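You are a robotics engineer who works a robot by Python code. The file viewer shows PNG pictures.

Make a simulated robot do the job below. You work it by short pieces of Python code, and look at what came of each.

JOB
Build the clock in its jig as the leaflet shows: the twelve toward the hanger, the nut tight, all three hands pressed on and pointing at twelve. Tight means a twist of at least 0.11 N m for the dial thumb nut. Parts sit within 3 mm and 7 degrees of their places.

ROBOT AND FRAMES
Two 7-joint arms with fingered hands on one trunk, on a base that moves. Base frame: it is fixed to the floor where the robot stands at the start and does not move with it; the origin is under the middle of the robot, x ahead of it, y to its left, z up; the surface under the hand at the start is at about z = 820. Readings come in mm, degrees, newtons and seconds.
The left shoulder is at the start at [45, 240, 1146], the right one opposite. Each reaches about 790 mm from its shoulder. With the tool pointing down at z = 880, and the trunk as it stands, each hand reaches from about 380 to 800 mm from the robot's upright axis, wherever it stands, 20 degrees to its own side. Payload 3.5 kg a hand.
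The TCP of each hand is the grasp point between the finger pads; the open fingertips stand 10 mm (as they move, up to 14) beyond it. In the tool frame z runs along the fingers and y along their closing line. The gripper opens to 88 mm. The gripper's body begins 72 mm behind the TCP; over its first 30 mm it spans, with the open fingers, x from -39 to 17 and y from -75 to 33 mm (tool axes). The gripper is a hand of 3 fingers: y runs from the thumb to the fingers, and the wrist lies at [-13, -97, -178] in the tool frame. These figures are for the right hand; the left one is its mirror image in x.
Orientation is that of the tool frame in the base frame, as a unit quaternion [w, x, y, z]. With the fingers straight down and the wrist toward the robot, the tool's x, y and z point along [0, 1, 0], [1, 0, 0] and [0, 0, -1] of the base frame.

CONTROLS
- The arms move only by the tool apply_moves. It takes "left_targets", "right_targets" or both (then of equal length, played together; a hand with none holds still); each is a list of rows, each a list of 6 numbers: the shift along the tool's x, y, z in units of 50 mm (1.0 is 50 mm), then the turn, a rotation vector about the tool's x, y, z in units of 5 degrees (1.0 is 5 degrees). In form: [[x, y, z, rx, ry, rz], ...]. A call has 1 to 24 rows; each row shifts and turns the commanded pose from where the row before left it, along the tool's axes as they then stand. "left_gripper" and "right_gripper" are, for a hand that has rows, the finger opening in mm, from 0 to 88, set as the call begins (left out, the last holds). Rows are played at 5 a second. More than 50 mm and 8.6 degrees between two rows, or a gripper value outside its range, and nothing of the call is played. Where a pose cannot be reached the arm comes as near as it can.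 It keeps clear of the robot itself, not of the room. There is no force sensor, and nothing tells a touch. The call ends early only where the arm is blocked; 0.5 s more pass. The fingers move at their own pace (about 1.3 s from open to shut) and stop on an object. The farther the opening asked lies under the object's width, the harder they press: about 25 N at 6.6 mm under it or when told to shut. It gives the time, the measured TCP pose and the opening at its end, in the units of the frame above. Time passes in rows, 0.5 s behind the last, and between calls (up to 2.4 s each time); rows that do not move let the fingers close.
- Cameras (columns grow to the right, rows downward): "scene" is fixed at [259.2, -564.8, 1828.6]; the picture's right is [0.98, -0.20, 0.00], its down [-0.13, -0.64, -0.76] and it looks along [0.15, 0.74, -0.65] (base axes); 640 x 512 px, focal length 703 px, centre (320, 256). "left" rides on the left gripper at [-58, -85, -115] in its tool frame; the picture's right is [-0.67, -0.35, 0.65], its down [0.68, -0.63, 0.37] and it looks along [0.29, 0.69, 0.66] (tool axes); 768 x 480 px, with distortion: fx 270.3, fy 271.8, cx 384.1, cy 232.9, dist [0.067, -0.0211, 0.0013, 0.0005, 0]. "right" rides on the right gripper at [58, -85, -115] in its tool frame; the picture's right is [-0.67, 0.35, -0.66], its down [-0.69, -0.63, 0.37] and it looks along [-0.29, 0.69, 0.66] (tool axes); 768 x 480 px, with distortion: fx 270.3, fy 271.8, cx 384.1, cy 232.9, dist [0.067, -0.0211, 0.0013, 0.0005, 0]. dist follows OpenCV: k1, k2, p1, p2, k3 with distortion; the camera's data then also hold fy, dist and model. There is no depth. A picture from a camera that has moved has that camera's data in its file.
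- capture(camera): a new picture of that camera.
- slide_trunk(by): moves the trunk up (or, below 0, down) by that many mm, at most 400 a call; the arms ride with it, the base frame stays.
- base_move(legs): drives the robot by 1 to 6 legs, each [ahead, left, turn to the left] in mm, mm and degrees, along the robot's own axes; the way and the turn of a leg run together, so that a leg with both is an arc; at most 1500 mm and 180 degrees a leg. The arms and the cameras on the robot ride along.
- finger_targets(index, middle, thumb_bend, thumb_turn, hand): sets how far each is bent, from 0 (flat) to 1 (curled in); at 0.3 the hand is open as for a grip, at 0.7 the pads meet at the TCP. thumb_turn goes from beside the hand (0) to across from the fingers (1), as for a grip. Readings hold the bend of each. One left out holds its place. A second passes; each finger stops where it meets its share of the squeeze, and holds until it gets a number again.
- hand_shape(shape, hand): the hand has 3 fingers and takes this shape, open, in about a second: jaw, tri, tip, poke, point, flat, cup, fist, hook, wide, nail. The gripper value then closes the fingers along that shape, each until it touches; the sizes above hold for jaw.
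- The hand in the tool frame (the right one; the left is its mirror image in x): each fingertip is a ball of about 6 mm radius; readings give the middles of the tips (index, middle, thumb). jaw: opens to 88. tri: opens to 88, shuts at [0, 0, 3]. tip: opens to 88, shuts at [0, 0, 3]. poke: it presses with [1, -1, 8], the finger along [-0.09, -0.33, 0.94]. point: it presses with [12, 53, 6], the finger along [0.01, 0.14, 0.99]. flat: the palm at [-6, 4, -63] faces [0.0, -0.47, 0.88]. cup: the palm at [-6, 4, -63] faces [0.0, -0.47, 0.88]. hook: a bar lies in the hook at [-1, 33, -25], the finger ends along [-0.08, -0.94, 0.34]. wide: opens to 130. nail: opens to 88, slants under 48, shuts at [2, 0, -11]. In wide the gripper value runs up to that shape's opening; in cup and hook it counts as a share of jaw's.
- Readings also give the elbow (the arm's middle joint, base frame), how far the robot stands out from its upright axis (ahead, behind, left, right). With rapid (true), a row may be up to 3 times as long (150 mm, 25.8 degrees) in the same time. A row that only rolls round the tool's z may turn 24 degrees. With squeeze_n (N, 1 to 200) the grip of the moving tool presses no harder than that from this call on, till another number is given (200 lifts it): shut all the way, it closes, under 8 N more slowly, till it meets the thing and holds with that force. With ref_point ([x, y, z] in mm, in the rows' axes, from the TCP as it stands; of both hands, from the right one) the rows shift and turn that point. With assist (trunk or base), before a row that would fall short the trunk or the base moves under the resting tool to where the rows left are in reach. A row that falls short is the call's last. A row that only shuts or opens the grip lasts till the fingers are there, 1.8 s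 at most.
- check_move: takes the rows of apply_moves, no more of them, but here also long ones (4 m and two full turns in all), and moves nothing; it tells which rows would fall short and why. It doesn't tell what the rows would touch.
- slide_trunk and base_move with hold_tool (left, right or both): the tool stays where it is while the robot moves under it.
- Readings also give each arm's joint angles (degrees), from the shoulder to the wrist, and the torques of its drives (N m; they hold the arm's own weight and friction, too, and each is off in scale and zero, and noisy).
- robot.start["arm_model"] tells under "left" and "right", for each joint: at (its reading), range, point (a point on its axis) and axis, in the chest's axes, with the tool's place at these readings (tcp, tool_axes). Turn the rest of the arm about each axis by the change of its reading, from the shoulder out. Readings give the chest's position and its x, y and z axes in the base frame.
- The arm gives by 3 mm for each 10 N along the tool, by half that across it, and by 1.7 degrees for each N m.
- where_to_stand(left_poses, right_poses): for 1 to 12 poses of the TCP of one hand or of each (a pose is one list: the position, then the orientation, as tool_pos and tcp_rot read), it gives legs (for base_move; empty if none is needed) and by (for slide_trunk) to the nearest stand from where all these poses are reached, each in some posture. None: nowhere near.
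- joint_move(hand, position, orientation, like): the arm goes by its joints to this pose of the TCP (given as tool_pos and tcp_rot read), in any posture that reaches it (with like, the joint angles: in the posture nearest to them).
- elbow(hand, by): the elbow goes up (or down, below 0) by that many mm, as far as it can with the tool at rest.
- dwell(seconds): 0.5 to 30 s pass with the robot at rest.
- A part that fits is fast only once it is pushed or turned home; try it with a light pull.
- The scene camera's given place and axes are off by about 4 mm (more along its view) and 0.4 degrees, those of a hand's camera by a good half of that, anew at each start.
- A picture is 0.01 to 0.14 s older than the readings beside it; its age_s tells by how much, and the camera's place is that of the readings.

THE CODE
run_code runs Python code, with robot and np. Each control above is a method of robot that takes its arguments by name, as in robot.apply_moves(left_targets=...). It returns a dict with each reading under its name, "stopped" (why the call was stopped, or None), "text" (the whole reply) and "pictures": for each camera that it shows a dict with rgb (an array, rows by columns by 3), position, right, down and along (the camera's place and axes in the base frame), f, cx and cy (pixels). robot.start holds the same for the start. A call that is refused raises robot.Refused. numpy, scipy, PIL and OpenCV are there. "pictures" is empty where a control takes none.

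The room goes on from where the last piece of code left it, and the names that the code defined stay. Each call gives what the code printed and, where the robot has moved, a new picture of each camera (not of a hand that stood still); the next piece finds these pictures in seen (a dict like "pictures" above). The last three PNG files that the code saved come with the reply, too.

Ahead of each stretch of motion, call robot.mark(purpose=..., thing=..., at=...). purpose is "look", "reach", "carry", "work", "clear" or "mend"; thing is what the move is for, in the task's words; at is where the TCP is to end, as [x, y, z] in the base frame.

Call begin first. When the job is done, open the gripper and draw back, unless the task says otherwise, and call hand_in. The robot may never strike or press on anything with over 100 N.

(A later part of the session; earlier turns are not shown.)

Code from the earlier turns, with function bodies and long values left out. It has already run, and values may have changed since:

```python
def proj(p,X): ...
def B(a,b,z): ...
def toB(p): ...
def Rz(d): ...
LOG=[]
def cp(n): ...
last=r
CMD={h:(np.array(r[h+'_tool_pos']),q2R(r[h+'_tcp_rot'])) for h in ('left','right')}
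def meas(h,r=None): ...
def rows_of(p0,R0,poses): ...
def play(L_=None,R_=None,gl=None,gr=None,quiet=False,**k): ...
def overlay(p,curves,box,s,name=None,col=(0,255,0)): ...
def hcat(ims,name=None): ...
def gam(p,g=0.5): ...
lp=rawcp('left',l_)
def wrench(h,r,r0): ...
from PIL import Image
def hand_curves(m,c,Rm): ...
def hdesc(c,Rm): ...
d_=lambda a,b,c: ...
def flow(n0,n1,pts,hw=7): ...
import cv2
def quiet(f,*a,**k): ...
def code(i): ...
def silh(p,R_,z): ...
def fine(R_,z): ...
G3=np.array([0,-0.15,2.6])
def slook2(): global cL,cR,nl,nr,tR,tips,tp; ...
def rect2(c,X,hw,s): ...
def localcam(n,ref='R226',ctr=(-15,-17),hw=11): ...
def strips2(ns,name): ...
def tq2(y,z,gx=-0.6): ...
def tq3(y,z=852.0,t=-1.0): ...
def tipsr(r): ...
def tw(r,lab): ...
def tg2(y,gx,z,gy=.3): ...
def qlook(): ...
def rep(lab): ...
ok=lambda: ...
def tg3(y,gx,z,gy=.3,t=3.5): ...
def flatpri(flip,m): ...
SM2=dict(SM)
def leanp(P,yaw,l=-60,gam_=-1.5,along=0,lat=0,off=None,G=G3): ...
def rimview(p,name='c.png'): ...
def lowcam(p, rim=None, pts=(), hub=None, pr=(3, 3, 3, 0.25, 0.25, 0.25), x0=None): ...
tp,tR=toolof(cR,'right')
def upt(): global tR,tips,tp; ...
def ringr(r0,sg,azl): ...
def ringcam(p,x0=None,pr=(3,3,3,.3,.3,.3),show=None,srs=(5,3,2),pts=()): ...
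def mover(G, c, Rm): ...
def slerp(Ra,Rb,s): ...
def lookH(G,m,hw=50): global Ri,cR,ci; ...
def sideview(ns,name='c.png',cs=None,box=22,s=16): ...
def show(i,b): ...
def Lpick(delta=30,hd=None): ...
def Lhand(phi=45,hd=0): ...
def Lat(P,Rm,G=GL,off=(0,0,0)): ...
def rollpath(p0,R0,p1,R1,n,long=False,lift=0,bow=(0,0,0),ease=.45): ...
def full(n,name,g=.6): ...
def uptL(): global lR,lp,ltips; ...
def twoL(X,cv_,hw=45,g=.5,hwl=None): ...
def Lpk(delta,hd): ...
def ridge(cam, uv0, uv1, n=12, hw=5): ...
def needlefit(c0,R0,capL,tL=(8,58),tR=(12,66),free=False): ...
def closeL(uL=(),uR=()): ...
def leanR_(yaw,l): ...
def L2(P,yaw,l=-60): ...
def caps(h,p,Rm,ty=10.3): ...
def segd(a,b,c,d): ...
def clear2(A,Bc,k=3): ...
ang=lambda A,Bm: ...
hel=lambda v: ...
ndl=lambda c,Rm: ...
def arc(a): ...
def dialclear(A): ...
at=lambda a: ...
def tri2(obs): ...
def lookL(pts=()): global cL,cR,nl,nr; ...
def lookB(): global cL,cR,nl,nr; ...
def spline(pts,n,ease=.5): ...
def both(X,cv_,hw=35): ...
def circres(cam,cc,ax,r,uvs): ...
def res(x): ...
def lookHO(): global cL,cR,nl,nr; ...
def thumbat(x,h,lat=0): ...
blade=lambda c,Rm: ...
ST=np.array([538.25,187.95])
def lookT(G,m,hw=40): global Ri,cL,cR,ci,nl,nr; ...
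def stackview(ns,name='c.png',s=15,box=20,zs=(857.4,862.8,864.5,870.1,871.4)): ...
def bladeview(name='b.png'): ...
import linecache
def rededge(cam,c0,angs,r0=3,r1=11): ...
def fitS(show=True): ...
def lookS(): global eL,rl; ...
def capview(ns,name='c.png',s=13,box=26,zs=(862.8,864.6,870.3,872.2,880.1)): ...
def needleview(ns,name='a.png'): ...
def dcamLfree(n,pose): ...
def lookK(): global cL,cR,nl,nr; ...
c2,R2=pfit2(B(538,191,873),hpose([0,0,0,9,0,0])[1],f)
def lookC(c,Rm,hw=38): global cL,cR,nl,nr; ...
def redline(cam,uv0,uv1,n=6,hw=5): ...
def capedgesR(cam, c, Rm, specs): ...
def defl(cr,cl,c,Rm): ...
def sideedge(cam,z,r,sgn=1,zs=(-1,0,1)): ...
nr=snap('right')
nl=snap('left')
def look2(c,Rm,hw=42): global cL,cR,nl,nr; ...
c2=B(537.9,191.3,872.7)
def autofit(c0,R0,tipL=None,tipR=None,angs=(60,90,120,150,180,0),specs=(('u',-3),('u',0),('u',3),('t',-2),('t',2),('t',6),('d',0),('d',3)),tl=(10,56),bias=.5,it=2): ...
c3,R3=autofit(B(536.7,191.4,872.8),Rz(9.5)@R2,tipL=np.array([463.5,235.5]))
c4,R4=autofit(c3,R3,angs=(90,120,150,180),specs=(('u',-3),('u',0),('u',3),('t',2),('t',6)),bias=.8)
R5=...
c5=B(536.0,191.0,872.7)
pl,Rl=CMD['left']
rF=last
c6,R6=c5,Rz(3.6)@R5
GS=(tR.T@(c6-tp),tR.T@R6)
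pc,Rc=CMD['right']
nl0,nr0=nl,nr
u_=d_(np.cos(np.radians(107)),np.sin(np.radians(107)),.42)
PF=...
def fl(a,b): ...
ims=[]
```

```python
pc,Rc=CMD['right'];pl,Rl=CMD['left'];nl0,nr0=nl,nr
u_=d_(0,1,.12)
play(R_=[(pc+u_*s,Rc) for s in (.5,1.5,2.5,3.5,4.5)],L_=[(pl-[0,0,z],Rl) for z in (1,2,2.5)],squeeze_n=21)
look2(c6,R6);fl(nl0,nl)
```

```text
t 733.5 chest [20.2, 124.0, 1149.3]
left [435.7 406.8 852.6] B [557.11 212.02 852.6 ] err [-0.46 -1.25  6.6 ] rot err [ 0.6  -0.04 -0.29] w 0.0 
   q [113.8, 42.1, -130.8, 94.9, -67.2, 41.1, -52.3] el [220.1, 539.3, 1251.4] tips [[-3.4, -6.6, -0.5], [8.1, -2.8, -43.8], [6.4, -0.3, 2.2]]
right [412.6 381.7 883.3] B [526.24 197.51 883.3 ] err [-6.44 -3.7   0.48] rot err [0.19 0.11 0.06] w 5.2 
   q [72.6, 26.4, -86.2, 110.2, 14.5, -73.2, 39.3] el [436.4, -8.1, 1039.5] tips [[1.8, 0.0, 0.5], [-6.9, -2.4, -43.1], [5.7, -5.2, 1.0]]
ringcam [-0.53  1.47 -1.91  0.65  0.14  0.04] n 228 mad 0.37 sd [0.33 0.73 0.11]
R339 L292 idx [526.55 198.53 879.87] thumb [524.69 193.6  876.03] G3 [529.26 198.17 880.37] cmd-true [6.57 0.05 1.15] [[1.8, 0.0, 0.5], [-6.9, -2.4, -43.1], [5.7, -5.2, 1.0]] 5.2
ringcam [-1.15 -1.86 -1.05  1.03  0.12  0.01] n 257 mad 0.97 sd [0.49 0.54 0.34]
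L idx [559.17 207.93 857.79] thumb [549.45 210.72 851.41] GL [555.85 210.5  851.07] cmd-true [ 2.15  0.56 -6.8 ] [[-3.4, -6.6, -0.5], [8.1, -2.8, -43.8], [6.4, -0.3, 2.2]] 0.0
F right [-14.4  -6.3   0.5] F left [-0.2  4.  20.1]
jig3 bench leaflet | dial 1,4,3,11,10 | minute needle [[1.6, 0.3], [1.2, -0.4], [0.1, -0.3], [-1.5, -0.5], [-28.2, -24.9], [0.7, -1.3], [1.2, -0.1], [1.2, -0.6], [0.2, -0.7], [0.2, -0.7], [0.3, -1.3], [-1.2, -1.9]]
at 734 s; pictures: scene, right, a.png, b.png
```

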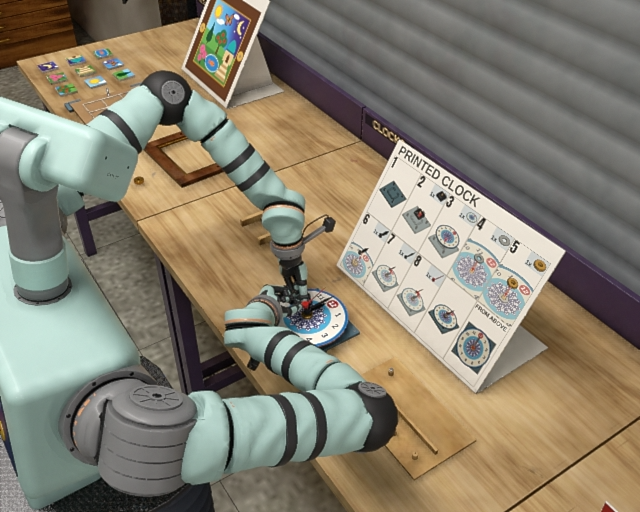

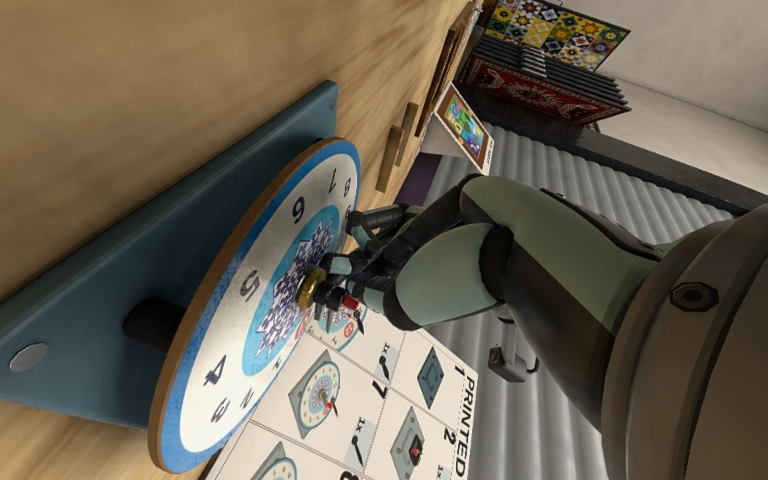

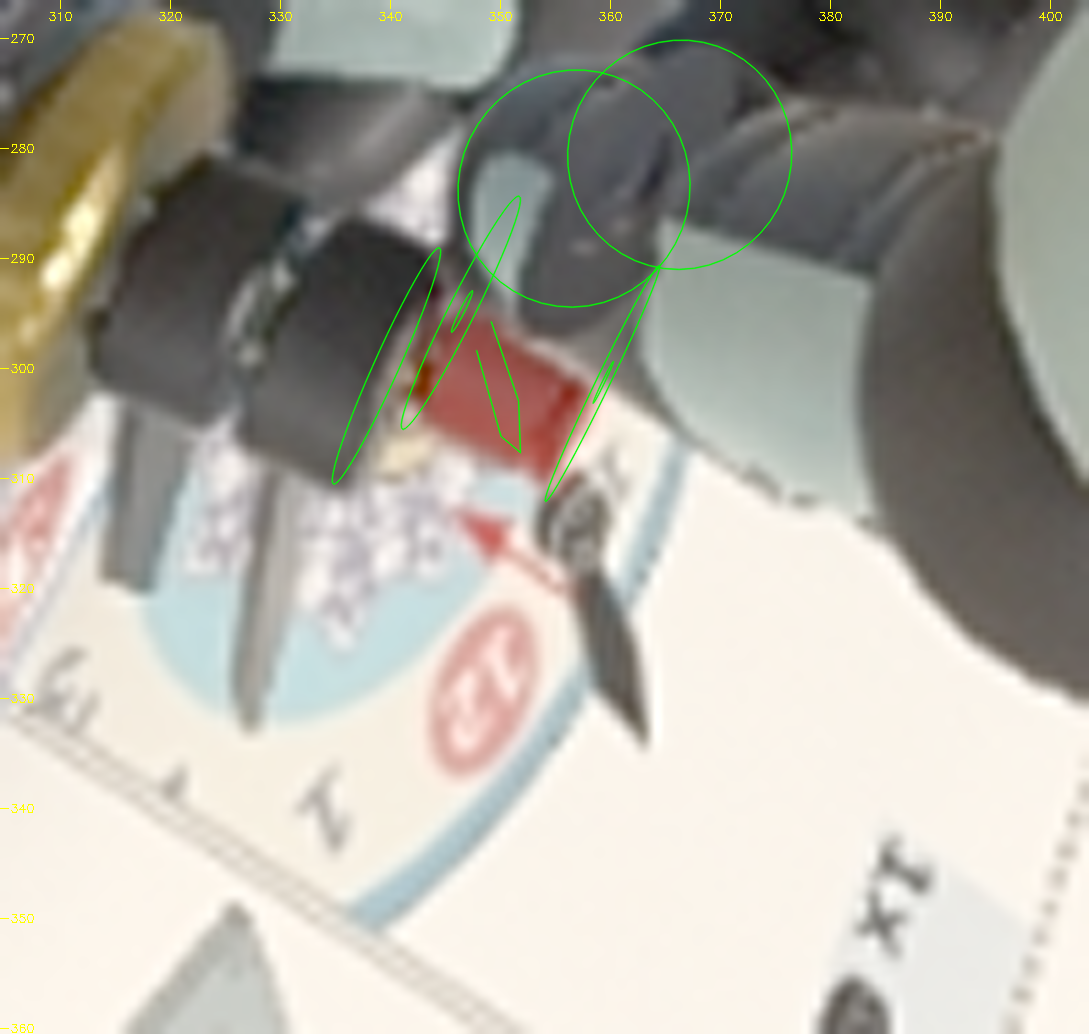

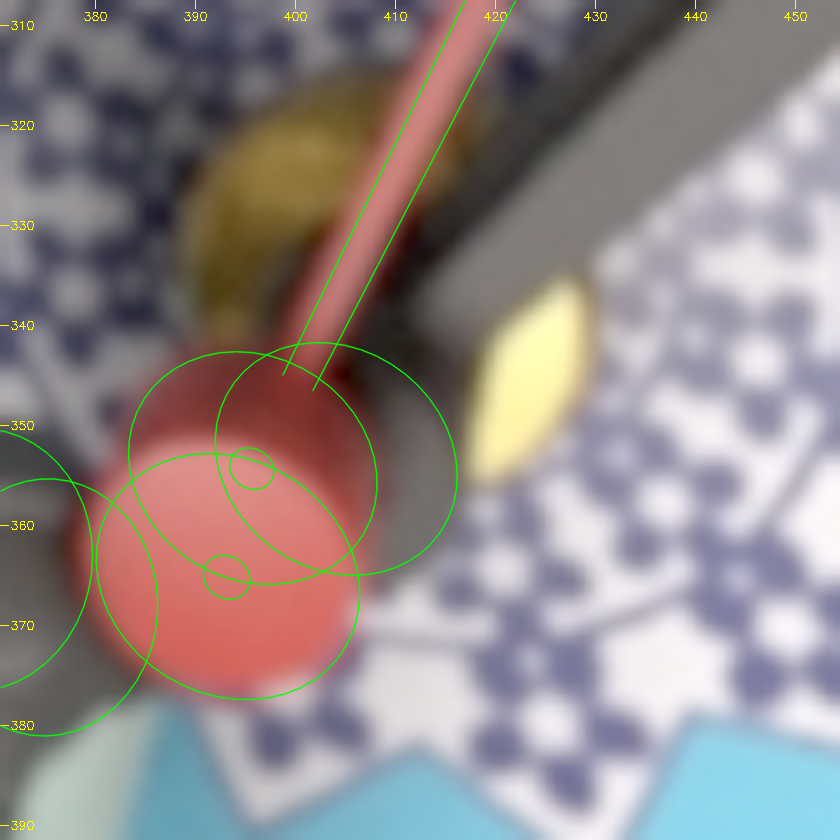

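```python
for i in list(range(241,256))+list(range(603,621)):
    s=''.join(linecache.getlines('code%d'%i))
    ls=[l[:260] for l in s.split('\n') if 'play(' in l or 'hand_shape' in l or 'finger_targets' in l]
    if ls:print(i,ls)
for i in range(408,429):
    r=LOG[i];print(i,r['t'],toB(meas('right',r)[0]+meas('right',r)[1]@G3).round(1),r['right_gripper_width'],r['right_fingertips'][0],r['right_fingertips'][2],wrench('right',r,LOG[410]).round(1))
```

```text
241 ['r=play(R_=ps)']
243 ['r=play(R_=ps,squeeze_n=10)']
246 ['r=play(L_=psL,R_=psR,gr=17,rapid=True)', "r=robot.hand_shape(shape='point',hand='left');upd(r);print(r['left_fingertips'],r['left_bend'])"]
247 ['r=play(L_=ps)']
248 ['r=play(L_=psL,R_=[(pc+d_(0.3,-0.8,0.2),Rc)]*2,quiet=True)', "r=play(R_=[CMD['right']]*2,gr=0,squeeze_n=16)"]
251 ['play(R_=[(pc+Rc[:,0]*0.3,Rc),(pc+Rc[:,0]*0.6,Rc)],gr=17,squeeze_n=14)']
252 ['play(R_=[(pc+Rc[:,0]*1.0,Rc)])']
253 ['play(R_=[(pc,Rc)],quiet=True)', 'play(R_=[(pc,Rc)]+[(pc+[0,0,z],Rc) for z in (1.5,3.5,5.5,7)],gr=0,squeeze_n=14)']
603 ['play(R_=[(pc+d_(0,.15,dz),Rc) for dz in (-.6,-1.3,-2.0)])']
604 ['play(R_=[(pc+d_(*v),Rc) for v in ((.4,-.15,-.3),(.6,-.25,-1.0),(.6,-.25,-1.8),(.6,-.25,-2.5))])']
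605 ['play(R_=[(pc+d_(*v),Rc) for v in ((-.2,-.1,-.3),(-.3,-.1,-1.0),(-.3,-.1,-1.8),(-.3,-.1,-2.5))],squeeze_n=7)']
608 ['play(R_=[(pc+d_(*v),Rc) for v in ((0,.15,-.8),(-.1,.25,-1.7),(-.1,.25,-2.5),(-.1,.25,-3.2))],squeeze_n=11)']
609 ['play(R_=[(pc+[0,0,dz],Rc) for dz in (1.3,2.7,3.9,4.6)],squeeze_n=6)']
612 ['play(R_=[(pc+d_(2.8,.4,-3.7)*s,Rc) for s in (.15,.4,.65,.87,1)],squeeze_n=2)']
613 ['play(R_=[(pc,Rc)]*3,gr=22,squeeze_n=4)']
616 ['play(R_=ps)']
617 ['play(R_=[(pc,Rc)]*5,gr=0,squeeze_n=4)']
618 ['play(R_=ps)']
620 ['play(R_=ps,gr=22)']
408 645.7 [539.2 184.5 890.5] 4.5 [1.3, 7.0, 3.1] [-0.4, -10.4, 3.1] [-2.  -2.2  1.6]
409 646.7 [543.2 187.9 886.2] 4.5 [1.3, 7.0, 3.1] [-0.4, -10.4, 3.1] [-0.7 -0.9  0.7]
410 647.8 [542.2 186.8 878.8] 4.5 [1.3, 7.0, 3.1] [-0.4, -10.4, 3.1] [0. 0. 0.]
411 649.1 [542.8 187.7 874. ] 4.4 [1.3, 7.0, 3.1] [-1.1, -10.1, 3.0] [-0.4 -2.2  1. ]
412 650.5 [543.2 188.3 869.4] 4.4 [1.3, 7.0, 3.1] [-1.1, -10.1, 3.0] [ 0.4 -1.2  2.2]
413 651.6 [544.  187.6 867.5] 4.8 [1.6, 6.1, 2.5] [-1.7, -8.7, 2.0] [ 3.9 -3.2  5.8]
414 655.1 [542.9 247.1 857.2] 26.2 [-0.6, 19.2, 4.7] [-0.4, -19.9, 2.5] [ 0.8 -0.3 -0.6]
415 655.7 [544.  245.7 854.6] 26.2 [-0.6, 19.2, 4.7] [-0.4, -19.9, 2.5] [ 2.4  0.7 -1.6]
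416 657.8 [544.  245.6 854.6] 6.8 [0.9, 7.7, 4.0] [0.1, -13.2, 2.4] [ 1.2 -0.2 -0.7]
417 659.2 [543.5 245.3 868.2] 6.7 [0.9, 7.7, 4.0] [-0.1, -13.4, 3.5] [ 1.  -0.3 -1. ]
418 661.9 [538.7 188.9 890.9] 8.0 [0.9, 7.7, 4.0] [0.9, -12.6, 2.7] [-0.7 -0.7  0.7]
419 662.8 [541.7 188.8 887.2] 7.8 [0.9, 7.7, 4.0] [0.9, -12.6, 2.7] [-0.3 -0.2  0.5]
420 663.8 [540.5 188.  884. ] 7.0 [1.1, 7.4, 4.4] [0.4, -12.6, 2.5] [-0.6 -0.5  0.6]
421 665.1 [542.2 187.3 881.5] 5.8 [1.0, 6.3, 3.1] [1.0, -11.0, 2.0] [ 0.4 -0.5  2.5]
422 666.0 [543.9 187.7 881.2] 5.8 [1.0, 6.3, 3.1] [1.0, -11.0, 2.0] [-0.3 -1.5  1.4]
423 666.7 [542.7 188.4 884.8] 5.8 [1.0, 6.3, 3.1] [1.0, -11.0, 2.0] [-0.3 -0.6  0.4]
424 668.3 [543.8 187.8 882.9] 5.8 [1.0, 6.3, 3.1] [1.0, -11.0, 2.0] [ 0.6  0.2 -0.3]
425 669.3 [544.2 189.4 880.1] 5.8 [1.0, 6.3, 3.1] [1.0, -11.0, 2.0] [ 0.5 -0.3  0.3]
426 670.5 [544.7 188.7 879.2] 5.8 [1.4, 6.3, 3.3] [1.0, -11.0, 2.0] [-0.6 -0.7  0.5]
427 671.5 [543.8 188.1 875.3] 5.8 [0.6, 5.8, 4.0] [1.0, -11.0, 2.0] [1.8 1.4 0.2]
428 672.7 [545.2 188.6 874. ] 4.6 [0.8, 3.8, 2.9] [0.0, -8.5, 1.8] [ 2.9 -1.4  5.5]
at 734 s; pictures: none, as the robot has not moved
```

```python
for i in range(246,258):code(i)
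for i,r in enumerate(LOG):
    if 305<r['t']<335:
        p,Rm=meas('right',r);tt=np.array(r['right_fingertips'])@Rm.T+p
        print(i,r['t'],r['right_shape'],r['right_gripper_width'],toB(tt[0]).round(1),toB(tt[2]).round(1),wrench('right',r,LOG[i-1]).round(1),'L',toB(meas('left',r)[0]).round(1),wrench('left',r,LOG[i-1]).round(1))
```

```text
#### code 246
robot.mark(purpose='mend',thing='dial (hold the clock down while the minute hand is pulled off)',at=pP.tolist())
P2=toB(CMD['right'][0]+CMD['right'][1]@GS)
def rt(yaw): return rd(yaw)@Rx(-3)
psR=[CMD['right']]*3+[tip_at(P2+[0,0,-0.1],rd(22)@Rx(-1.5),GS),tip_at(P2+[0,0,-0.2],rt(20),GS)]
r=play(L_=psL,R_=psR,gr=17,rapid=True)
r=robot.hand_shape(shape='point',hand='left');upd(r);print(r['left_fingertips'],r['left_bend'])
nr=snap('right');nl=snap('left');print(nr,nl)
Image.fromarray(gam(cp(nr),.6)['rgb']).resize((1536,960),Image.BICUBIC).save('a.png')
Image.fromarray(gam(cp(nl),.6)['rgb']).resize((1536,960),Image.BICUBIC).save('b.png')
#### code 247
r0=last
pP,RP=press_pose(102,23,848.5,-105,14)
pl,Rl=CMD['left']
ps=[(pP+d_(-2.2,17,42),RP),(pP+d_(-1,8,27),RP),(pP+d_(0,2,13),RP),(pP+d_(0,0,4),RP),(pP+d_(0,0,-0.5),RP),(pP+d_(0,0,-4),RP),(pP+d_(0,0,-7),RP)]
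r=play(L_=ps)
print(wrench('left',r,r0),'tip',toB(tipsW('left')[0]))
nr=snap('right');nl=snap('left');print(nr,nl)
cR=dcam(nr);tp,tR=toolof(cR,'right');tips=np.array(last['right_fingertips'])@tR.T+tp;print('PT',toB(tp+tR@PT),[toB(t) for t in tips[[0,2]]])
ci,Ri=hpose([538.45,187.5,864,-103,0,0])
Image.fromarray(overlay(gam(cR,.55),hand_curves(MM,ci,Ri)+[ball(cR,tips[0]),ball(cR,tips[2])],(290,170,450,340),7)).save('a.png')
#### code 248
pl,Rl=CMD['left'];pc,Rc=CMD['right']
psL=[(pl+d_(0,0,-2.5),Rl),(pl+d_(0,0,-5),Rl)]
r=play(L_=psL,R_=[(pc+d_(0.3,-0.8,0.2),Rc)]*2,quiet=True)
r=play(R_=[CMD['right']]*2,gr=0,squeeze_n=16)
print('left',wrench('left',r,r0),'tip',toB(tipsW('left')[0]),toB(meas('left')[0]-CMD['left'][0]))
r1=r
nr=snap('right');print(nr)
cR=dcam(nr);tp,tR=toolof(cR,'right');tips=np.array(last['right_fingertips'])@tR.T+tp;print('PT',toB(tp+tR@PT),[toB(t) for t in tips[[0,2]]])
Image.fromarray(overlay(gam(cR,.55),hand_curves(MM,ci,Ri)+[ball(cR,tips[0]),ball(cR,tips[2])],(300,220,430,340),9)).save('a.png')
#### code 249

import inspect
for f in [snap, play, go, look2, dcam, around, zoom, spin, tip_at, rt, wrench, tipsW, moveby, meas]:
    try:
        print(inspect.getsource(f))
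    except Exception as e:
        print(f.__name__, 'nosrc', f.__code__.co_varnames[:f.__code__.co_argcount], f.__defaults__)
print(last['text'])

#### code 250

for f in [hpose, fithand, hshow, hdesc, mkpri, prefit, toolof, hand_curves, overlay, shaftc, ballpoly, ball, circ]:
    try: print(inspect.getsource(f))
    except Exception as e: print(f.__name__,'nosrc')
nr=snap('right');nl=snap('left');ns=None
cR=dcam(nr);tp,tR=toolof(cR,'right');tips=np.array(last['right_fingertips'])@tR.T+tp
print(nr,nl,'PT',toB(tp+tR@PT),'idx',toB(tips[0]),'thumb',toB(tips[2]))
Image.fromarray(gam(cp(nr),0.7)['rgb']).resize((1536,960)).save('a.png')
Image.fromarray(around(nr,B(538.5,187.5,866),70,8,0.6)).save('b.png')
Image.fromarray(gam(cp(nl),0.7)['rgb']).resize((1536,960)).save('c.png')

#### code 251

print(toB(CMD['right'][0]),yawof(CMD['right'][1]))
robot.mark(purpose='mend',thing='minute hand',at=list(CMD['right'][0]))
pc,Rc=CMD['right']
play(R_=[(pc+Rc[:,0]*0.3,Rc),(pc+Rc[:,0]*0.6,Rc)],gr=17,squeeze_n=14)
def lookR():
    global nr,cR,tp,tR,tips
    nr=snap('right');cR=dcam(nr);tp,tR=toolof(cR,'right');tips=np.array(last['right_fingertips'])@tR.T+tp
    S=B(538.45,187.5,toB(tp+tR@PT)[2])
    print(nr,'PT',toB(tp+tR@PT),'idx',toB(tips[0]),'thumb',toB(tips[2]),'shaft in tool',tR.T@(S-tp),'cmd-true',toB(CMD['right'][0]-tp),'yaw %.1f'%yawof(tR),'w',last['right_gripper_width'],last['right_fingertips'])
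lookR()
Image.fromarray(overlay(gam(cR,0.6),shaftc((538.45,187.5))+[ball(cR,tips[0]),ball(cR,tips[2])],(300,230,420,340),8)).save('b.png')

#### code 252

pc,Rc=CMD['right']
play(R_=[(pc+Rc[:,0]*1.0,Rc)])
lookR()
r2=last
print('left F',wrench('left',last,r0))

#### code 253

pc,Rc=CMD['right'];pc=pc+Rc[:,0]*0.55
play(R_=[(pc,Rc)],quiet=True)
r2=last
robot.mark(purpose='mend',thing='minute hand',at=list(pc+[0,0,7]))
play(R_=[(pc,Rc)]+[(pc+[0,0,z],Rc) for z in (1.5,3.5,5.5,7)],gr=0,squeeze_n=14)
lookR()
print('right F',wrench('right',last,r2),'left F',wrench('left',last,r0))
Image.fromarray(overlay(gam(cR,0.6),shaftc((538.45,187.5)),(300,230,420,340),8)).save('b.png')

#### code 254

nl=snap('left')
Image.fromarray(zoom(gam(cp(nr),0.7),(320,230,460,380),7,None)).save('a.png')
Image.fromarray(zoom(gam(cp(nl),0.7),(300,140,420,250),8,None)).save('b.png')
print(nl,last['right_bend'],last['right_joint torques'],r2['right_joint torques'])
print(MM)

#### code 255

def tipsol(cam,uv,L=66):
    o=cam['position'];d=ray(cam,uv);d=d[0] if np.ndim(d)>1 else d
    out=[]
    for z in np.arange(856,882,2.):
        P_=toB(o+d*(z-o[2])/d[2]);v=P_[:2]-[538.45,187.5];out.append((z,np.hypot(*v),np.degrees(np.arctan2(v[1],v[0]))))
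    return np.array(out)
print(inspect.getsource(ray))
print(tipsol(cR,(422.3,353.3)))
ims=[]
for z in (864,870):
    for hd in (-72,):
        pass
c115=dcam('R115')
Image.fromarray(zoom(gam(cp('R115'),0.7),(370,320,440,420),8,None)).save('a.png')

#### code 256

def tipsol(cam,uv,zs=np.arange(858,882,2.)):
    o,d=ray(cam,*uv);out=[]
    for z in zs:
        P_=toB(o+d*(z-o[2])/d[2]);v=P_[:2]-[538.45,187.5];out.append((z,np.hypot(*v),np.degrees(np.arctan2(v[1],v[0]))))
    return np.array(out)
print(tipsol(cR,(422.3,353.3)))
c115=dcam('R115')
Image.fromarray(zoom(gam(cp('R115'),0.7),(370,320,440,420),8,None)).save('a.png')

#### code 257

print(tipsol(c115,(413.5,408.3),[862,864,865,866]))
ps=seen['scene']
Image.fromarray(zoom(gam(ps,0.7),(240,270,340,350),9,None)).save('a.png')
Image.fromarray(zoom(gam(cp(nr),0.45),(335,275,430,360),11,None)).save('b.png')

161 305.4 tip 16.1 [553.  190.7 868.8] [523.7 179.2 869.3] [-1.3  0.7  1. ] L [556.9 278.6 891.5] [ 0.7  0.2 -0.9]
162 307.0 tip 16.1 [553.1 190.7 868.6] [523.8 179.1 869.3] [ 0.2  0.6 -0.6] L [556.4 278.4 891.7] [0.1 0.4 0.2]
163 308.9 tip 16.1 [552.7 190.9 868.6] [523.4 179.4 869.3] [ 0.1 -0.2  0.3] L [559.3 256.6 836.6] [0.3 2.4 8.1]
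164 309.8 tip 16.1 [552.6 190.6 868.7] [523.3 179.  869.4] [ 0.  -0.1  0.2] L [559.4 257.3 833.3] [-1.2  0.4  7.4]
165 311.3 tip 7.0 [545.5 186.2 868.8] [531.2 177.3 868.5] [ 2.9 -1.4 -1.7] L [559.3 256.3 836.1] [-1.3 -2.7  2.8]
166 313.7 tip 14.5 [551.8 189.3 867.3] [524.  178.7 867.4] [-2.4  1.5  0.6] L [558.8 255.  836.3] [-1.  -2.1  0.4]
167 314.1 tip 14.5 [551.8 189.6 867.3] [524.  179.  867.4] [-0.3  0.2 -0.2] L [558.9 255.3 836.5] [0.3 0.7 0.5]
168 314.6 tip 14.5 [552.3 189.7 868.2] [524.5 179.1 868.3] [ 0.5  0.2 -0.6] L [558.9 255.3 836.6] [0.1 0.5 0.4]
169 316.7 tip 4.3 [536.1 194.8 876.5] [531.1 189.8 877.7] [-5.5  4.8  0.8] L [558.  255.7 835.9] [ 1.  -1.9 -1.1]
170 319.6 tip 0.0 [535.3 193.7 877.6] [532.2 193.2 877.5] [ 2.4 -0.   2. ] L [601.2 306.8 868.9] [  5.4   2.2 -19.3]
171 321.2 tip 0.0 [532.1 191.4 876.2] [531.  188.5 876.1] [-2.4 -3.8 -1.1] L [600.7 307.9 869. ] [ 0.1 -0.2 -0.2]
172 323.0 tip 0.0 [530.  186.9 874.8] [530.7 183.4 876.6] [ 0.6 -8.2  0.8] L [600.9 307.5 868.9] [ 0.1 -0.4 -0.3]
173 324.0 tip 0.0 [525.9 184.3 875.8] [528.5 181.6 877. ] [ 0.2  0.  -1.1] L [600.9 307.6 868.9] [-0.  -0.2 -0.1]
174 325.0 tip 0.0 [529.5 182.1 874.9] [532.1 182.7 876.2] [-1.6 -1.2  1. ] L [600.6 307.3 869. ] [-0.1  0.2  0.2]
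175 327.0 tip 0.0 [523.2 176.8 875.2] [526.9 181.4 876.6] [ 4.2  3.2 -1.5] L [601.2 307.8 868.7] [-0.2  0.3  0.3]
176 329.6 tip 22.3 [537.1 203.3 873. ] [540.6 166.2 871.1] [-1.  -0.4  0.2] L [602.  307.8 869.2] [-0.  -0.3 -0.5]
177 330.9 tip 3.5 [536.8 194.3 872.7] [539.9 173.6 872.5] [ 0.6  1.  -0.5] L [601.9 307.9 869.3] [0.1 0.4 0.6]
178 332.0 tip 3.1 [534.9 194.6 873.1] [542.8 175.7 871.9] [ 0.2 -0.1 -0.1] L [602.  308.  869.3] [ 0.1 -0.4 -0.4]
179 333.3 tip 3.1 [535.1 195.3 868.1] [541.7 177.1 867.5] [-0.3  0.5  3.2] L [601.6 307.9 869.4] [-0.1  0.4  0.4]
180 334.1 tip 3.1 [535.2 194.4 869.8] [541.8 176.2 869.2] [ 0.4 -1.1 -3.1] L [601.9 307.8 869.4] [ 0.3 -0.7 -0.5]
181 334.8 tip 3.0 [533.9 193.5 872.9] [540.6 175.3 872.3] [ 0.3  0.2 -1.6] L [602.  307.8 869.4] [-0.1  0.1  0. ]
at 734 s; pictures: none, as the robot has not moved
```

```python
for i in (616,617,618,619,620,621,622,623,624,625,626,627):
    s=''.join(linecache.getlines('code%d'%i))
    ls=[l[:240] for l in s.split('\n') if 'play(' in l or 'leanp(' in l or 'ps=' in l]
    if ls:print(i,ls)
for i in range(428,len(LOG)):
    r=LOG[i];p,Rm=meas('right',r);y=toB(Rm[:,1]);tt=np.array(r['right_fingertips'])@Rm.T+p
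    print(i,r['t'],'yaw %.1f'%np.degrees(np.arctan2(y[1],y[0])),toB(tt[0]).round(1),toB(tt[2]).round(1),wrench('right',r,LOG[431]).round(1))
print(last['text'][:200])
```

```text
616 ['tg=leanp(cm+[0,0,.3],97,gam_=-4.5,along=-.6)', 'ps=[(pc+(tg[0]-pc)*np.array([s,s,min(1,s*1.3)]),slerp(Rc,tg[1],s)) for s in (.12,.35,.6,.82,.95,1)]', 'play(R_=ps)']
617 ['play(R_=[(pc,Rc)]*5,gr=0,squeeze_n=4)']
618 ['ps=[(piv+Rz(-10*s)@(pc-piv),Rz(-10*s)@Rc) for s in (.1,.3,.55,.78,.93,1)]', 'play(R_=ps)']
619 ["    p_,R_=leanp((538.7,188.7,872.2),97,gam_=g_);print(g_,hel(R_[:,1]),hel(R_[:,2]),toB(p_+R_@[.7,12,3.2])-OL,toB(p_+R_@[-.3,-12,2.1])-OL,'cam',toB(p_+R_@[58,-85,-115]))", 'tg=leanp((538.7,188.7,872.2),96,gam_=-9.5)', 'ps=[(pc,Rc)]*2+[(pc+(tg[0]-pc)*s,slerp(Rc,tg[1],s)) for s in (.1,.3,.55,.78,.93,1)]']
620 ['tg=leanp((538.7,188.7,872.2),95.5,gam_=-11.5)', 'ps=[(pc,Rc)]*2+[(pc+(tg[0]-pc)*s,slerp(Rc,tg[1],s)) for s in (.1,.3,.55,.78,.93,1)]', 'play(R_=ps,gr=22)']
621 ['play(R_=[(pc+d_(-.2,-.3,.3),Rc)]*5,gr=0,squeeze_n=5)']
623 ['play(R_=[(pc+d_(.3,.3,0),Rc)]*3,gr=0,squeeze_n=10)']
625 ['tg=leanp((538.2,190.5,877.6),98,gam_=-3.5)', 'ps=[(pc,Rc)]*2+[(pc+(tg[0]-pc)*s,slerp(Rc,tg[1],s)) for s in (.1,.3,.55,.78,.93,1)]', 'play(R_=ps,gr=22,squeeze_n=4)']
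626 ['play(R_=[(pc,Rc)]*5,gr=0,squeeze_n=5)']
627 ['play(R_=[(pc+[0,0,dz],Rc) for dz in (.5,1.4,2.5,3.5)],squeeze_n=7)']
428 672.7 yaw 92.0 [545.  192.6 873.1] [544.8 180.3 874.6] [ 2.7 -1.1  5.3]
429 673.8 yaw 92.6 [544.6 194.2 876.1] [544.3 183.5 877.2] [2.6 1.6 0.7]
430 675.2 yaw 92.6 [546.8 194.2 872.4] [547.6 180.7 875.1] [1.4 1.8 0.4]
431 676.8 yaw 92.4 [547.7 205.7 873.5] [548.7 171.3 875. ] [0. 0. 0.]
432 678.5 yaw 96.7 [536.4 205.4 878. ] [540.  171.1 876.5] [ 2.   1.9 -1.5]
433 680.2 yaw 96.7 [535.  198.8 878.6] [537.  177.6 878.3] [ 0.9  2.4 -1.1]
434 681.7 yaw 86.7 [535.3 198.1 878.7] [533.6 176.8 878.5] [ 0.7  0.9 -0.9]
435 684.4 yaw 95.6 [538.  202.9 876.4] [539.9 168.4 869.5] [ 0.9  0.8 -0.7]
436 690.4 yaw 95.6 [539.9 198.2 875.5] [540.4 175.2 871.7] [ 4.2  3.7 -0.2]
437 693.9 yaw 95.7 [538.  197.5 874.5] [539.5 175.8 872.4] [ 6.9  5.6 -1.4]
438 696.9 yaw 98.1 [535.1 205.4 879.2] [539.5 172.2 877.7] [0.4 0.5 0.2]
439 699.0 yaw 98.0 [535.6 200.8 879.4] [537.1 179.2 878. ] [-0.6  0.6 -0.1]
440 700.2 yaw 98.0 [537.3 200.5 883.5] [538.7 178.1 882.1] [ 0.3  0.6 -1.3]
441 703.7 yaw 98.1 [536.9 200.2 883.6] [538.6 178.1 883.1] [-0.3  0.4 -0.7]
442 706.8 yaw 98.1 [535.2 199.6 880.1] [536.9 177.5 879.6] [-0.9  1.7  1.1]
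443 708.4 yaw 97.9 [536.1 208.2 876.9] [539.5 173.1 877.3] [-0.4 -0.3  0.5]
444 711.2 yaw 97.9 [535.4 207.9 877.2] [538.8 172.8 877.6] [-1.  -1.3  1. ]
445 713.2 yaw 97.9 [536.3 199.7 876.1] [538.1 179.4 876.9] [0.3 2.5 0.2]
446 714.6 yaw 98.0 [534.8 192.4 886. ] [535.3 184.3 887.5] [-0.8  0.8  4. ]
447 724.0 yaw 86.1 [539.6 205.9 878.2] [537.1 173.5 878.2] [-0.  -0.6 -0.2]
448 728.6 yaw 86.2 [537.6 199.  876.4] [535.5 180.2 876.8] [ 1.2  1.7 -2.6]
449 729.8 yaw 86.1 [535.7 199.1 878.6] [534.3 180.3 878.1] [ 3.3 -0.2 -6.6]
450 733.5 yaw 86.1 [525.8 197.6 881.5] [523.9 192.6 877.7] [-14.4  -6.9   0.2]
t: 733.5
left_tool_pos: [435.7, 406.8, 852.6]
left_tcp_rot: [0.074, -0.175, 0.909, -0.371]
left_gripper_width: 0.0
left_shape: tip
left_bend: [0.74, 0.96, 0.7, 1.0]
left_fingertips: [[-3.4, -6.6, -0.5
at 734 s; pictures: none, as the robot has not moved
```

```python
pc,Rc=CMD['right'];OL=np.array([.3,-1.5,2.2]);tg=leanp((536.9,191.0,874.7),96,gam_=8.5)
g0=pc+Rc@G3;g1=tg[0]+tg[1]@G3
def viaG(g,s):R_=slerp(Rc,tg[1],s);return g-R_@G3,R_
ps=[viaG(g0+d_(-3.5,-.5,0),0),viaG(g0+d_(-7.5,-2.5,-.3),.1),viaG(g1+d_(-8,2,3),.4),viaG(g1+d_(-6,0,1.2),.72),viaG(g1+d_(-3,0,.3),.93),viaG(g1+d_(-.8,0,0),1),tg]
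Bl=caps('left',lp,lR,5)
for p_,R_ in ps:print(toB(p_+R_@G3).round(1),clear2(Bl,caps('right',p_-d_(*OL),R_,16),2),dialclear(caps('right',p_-d_(*OL),R_,16)))
print(toB(tg[0]+tg[1]@[1.3,8.9,3.1])-OL,toB(tg[0]+tg[1]@[.9,-10,1.8])-OL)
print(robot.check_move(right_targets=rows_of(pc,Rc,ps))['text'][:100])
for dz in (0,5,10,15):print(dz,clear2(Bl,ndl(c6+[0,0,dz],Rz(1)@R6),2))
```

```text
[532.3 197.7 881.5] t1-it 5.2 m2-it 7.0 tt 25.5
[528.3 195.7 881.2] t1-it 9.5 m2-it 11.3 tt 25.4
[529.2 191.5 879.9] t1-it 11.4 t2-it 12.6 it 23.3
[531.2 189.5 878.1] t2-it 11.7 t1-it 12.5 it 20.6
[534.2 189.5 877.2] t2-it 9.3 t1-it 11.6 it 19.1
[536.4 189.5 876.9] t2-it 7.4 tt-it 10.0 it 18.6
[537.2 189.5 876.9] t2-it 6.6 tt-it 9.2 it 18.6
[535.77 199.68 872.  ] [536.79 181.14 875.78]
every row is in reach
right fingertips at the last pose, as now bent (base frame): [[424.0, 374.0, 8
0 t2-needle 3.3 tt-needle 6.3
5 t2-needle 4.5 t1-needle 7.5
10 t1-needle 5.2 t2-needle 5.7
15 t1-needle 4.0 t2-needle 6.9
at 736 s; pictures: scene
```

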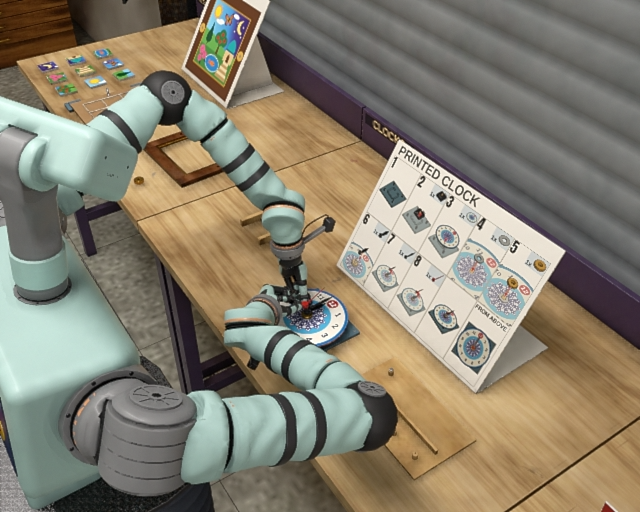

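```python
robot.mark(purpose='mend',thing='second hand (stuck off centre), grip its cap under the edge',at=[float(v) for v in tg[0]])
nl0,nr0=nl,nr
play(R_=ps,gr=20)
look2(c6,R6);fl(nl0,nl)
```

```text
t 738.1 chest [21.9, 126.7, 1149.0]
right [423.1 376.8 876.4] B [534.11 189.   876.4 ] err [-0.53 -0.86 -1.76] rot err [ 0.05  0.05 -0.15] w 20.1 
   q [80.3, 30.2, -91.5, 110.3, 20.6, -62.6, 27.9] el [456.3, -8.3, 1079.8] tips [[0.4, 16.0, 3.5], [-7.2, -4.1, -40.0], [0.6, -17.4, 2.7]]
ringcam [-0.76  1.04 -3.2   0.56  0.23  0.03] n 244 mad 0.36 sd [0.46 0.62 0.11]
R340 L293 idx [534.84 206.01 871.04] thumb [537.42 173.05 875.81] G3 [535.89 190.15 874.03] cmd-true [ 1.31 -0.65  2.87] [[0.4, 16.0, 3.5], [-7.2, -4.1, -40.0], [0.6, -17.4, 2.7]] 20.1
ringcam [-0.4  -1.36 -0.22  1.01  0.4   0.01] n 238 mad 0.99 sd [0.54 0.54 0.37]
L idx [559.53 208.17 857.43] thumb [549.78 210.92 851.08] GL [556.18 210.72 850.72] cmd-true [ 1.82  0.33 -6.45] [[-3.4, -6.6, -0.5], [6.7, -3.2, -44.1], [6.4, -0.3, 2.2]] 0.0
F right [-1.1 -0.3  1. ] F left [-2.7  2.7 20.8]
jig3 bench leaflet | dial 1,4,3,11,10 | minute needle [[0.2, 1.6], [0.2, 1.4], [0.3, 0.6], [0.6, 0.1], [0.8, 0.3], [-0.2, 1.4], [-0.7, 0.2], [-0.5, 0.9], [0.2, 1.0], [0.3, 0.6], [0.2, 1.2], [8.9, -2.0]]
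at 738 s; pictures: scene, right, a.png, b.png
```

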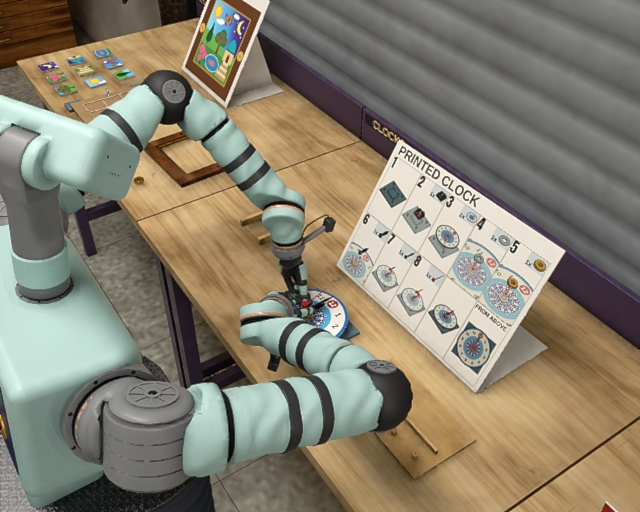

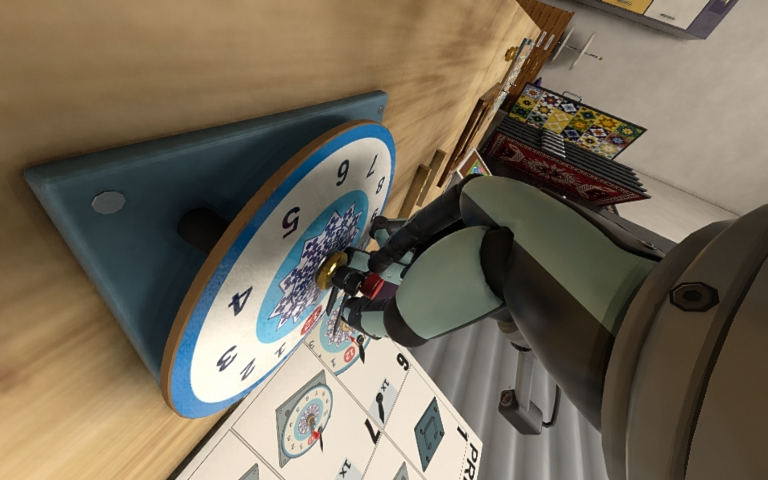

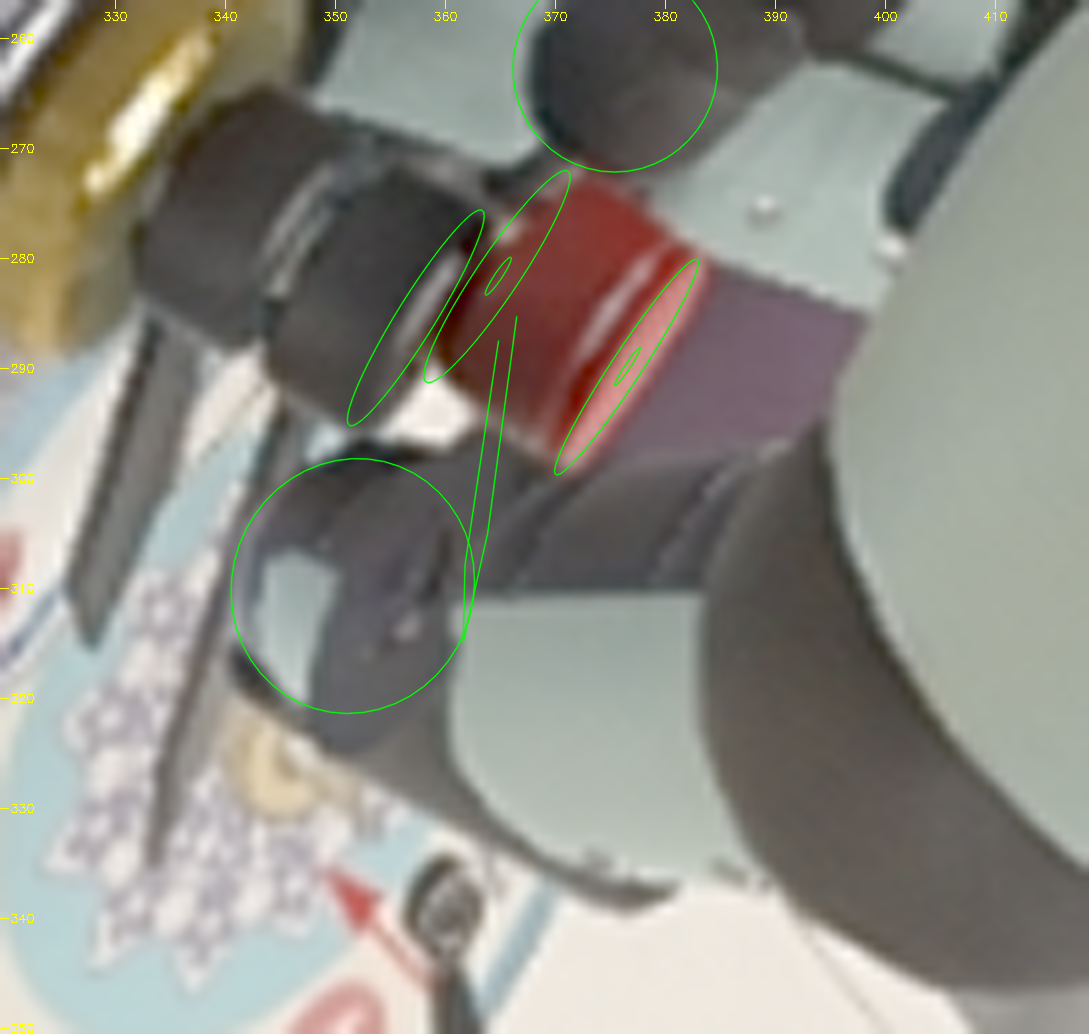

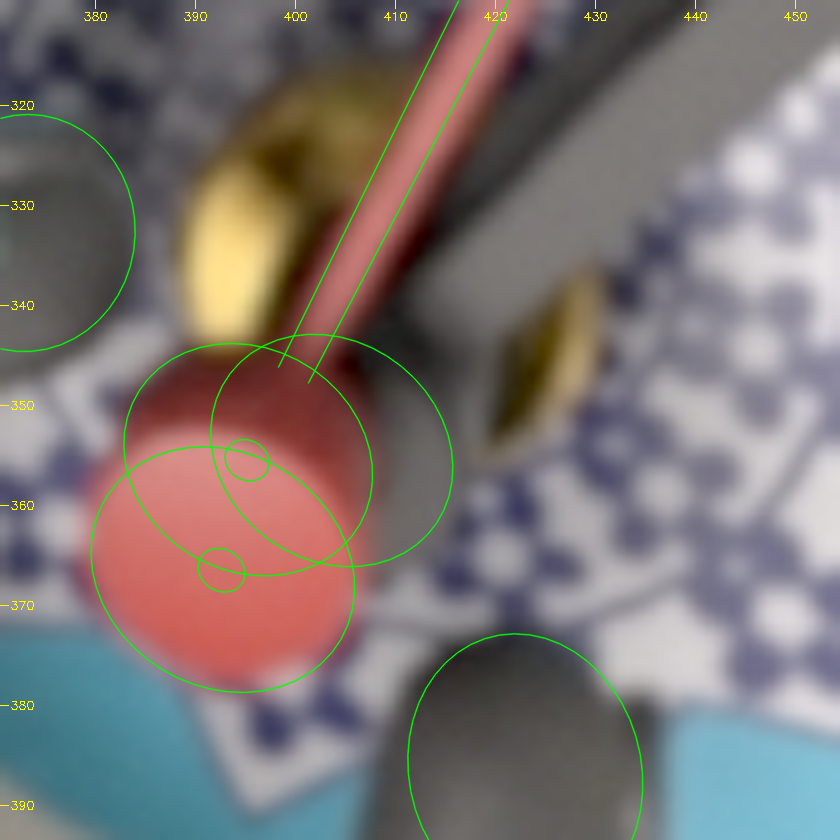

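```python
pc,Rc=CMD['right'];r0=last;nl0,nr0=nl,nr;c7,R7=c6,Rz(-2)@R6
play(R_=[(pc+d_(.7,.9,.7),Rc)]*5,gr=0,squeeze_n=9)
look2(c7,R7);fl(nl0,nl)
```

```text
t 742.2 chest [21.8, 126.8, 1149.0]
right [423.4 377.8 878.7] B [534.76 189.82 878.7 ] err [-0.54 -0.96 -0.16] rot err [ 0.05  0.05 -0.15] w 6.5 
   q [80.4, 30.1, -91.5, 110.1, 20.8, -62.5, 27.8] el [450.9, -8.4, 1080.1] tips [[0.2, 10.6, 3.7], [-7.2, -3.3, -44.9], [0.0, -10.8, 3.6]]
ringcam [-0.61  1.5  -2.21  0.58  0.15  0.04] n 245 mad 0.34 sd [0.46 0.62 0.11]
R341 L294 idx [536.62 201.77 872.59] thumb [538.77 180.71 875.72] G3 [536.84 191.18 874.77] cmd-true [ 1.06 -0.78  2.83] [[0.2, 10.6, 3.7], [-7.2, -3.3, -44.9], [0.0, -10.8, 3.6]] 6.5
ringcam [-0.39 -1.21 -0.15  0.97  0.39  0.01] n 241 mad 0.99 sd [0.53 0.53 0.37]
L idx [559.53 208.22 857.42] thumb [549.78 210.97 851.07] GL [556.18 210.77 850.71] cmd-true [ 1.82  0.28 -6.44] [[-3.4, -6.6, -0.5], [6.7, -3.2, -44.1], [6.4, -0.3, 2.2]] 0.0
F right [0.4 1.3 0. ] F left [-3.   2.8 21.6]
jig3 bench leaflet | dial 1,4,3,11,10 | minute needle [[0.1, 0.2], [-0.1, -0.1], [-0.0, -0.0], [-0.2, -0.1], [0.3, 0.3], [0.0, 0.0], [0.0, 0.0], [0.0, -0.0], [-0.0, 0.0], [0.1, -0.0], [0.0, 0.0], [-4.0, -4.2]]
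at 742 s; pictures: scene, right, a.png, b.png
```

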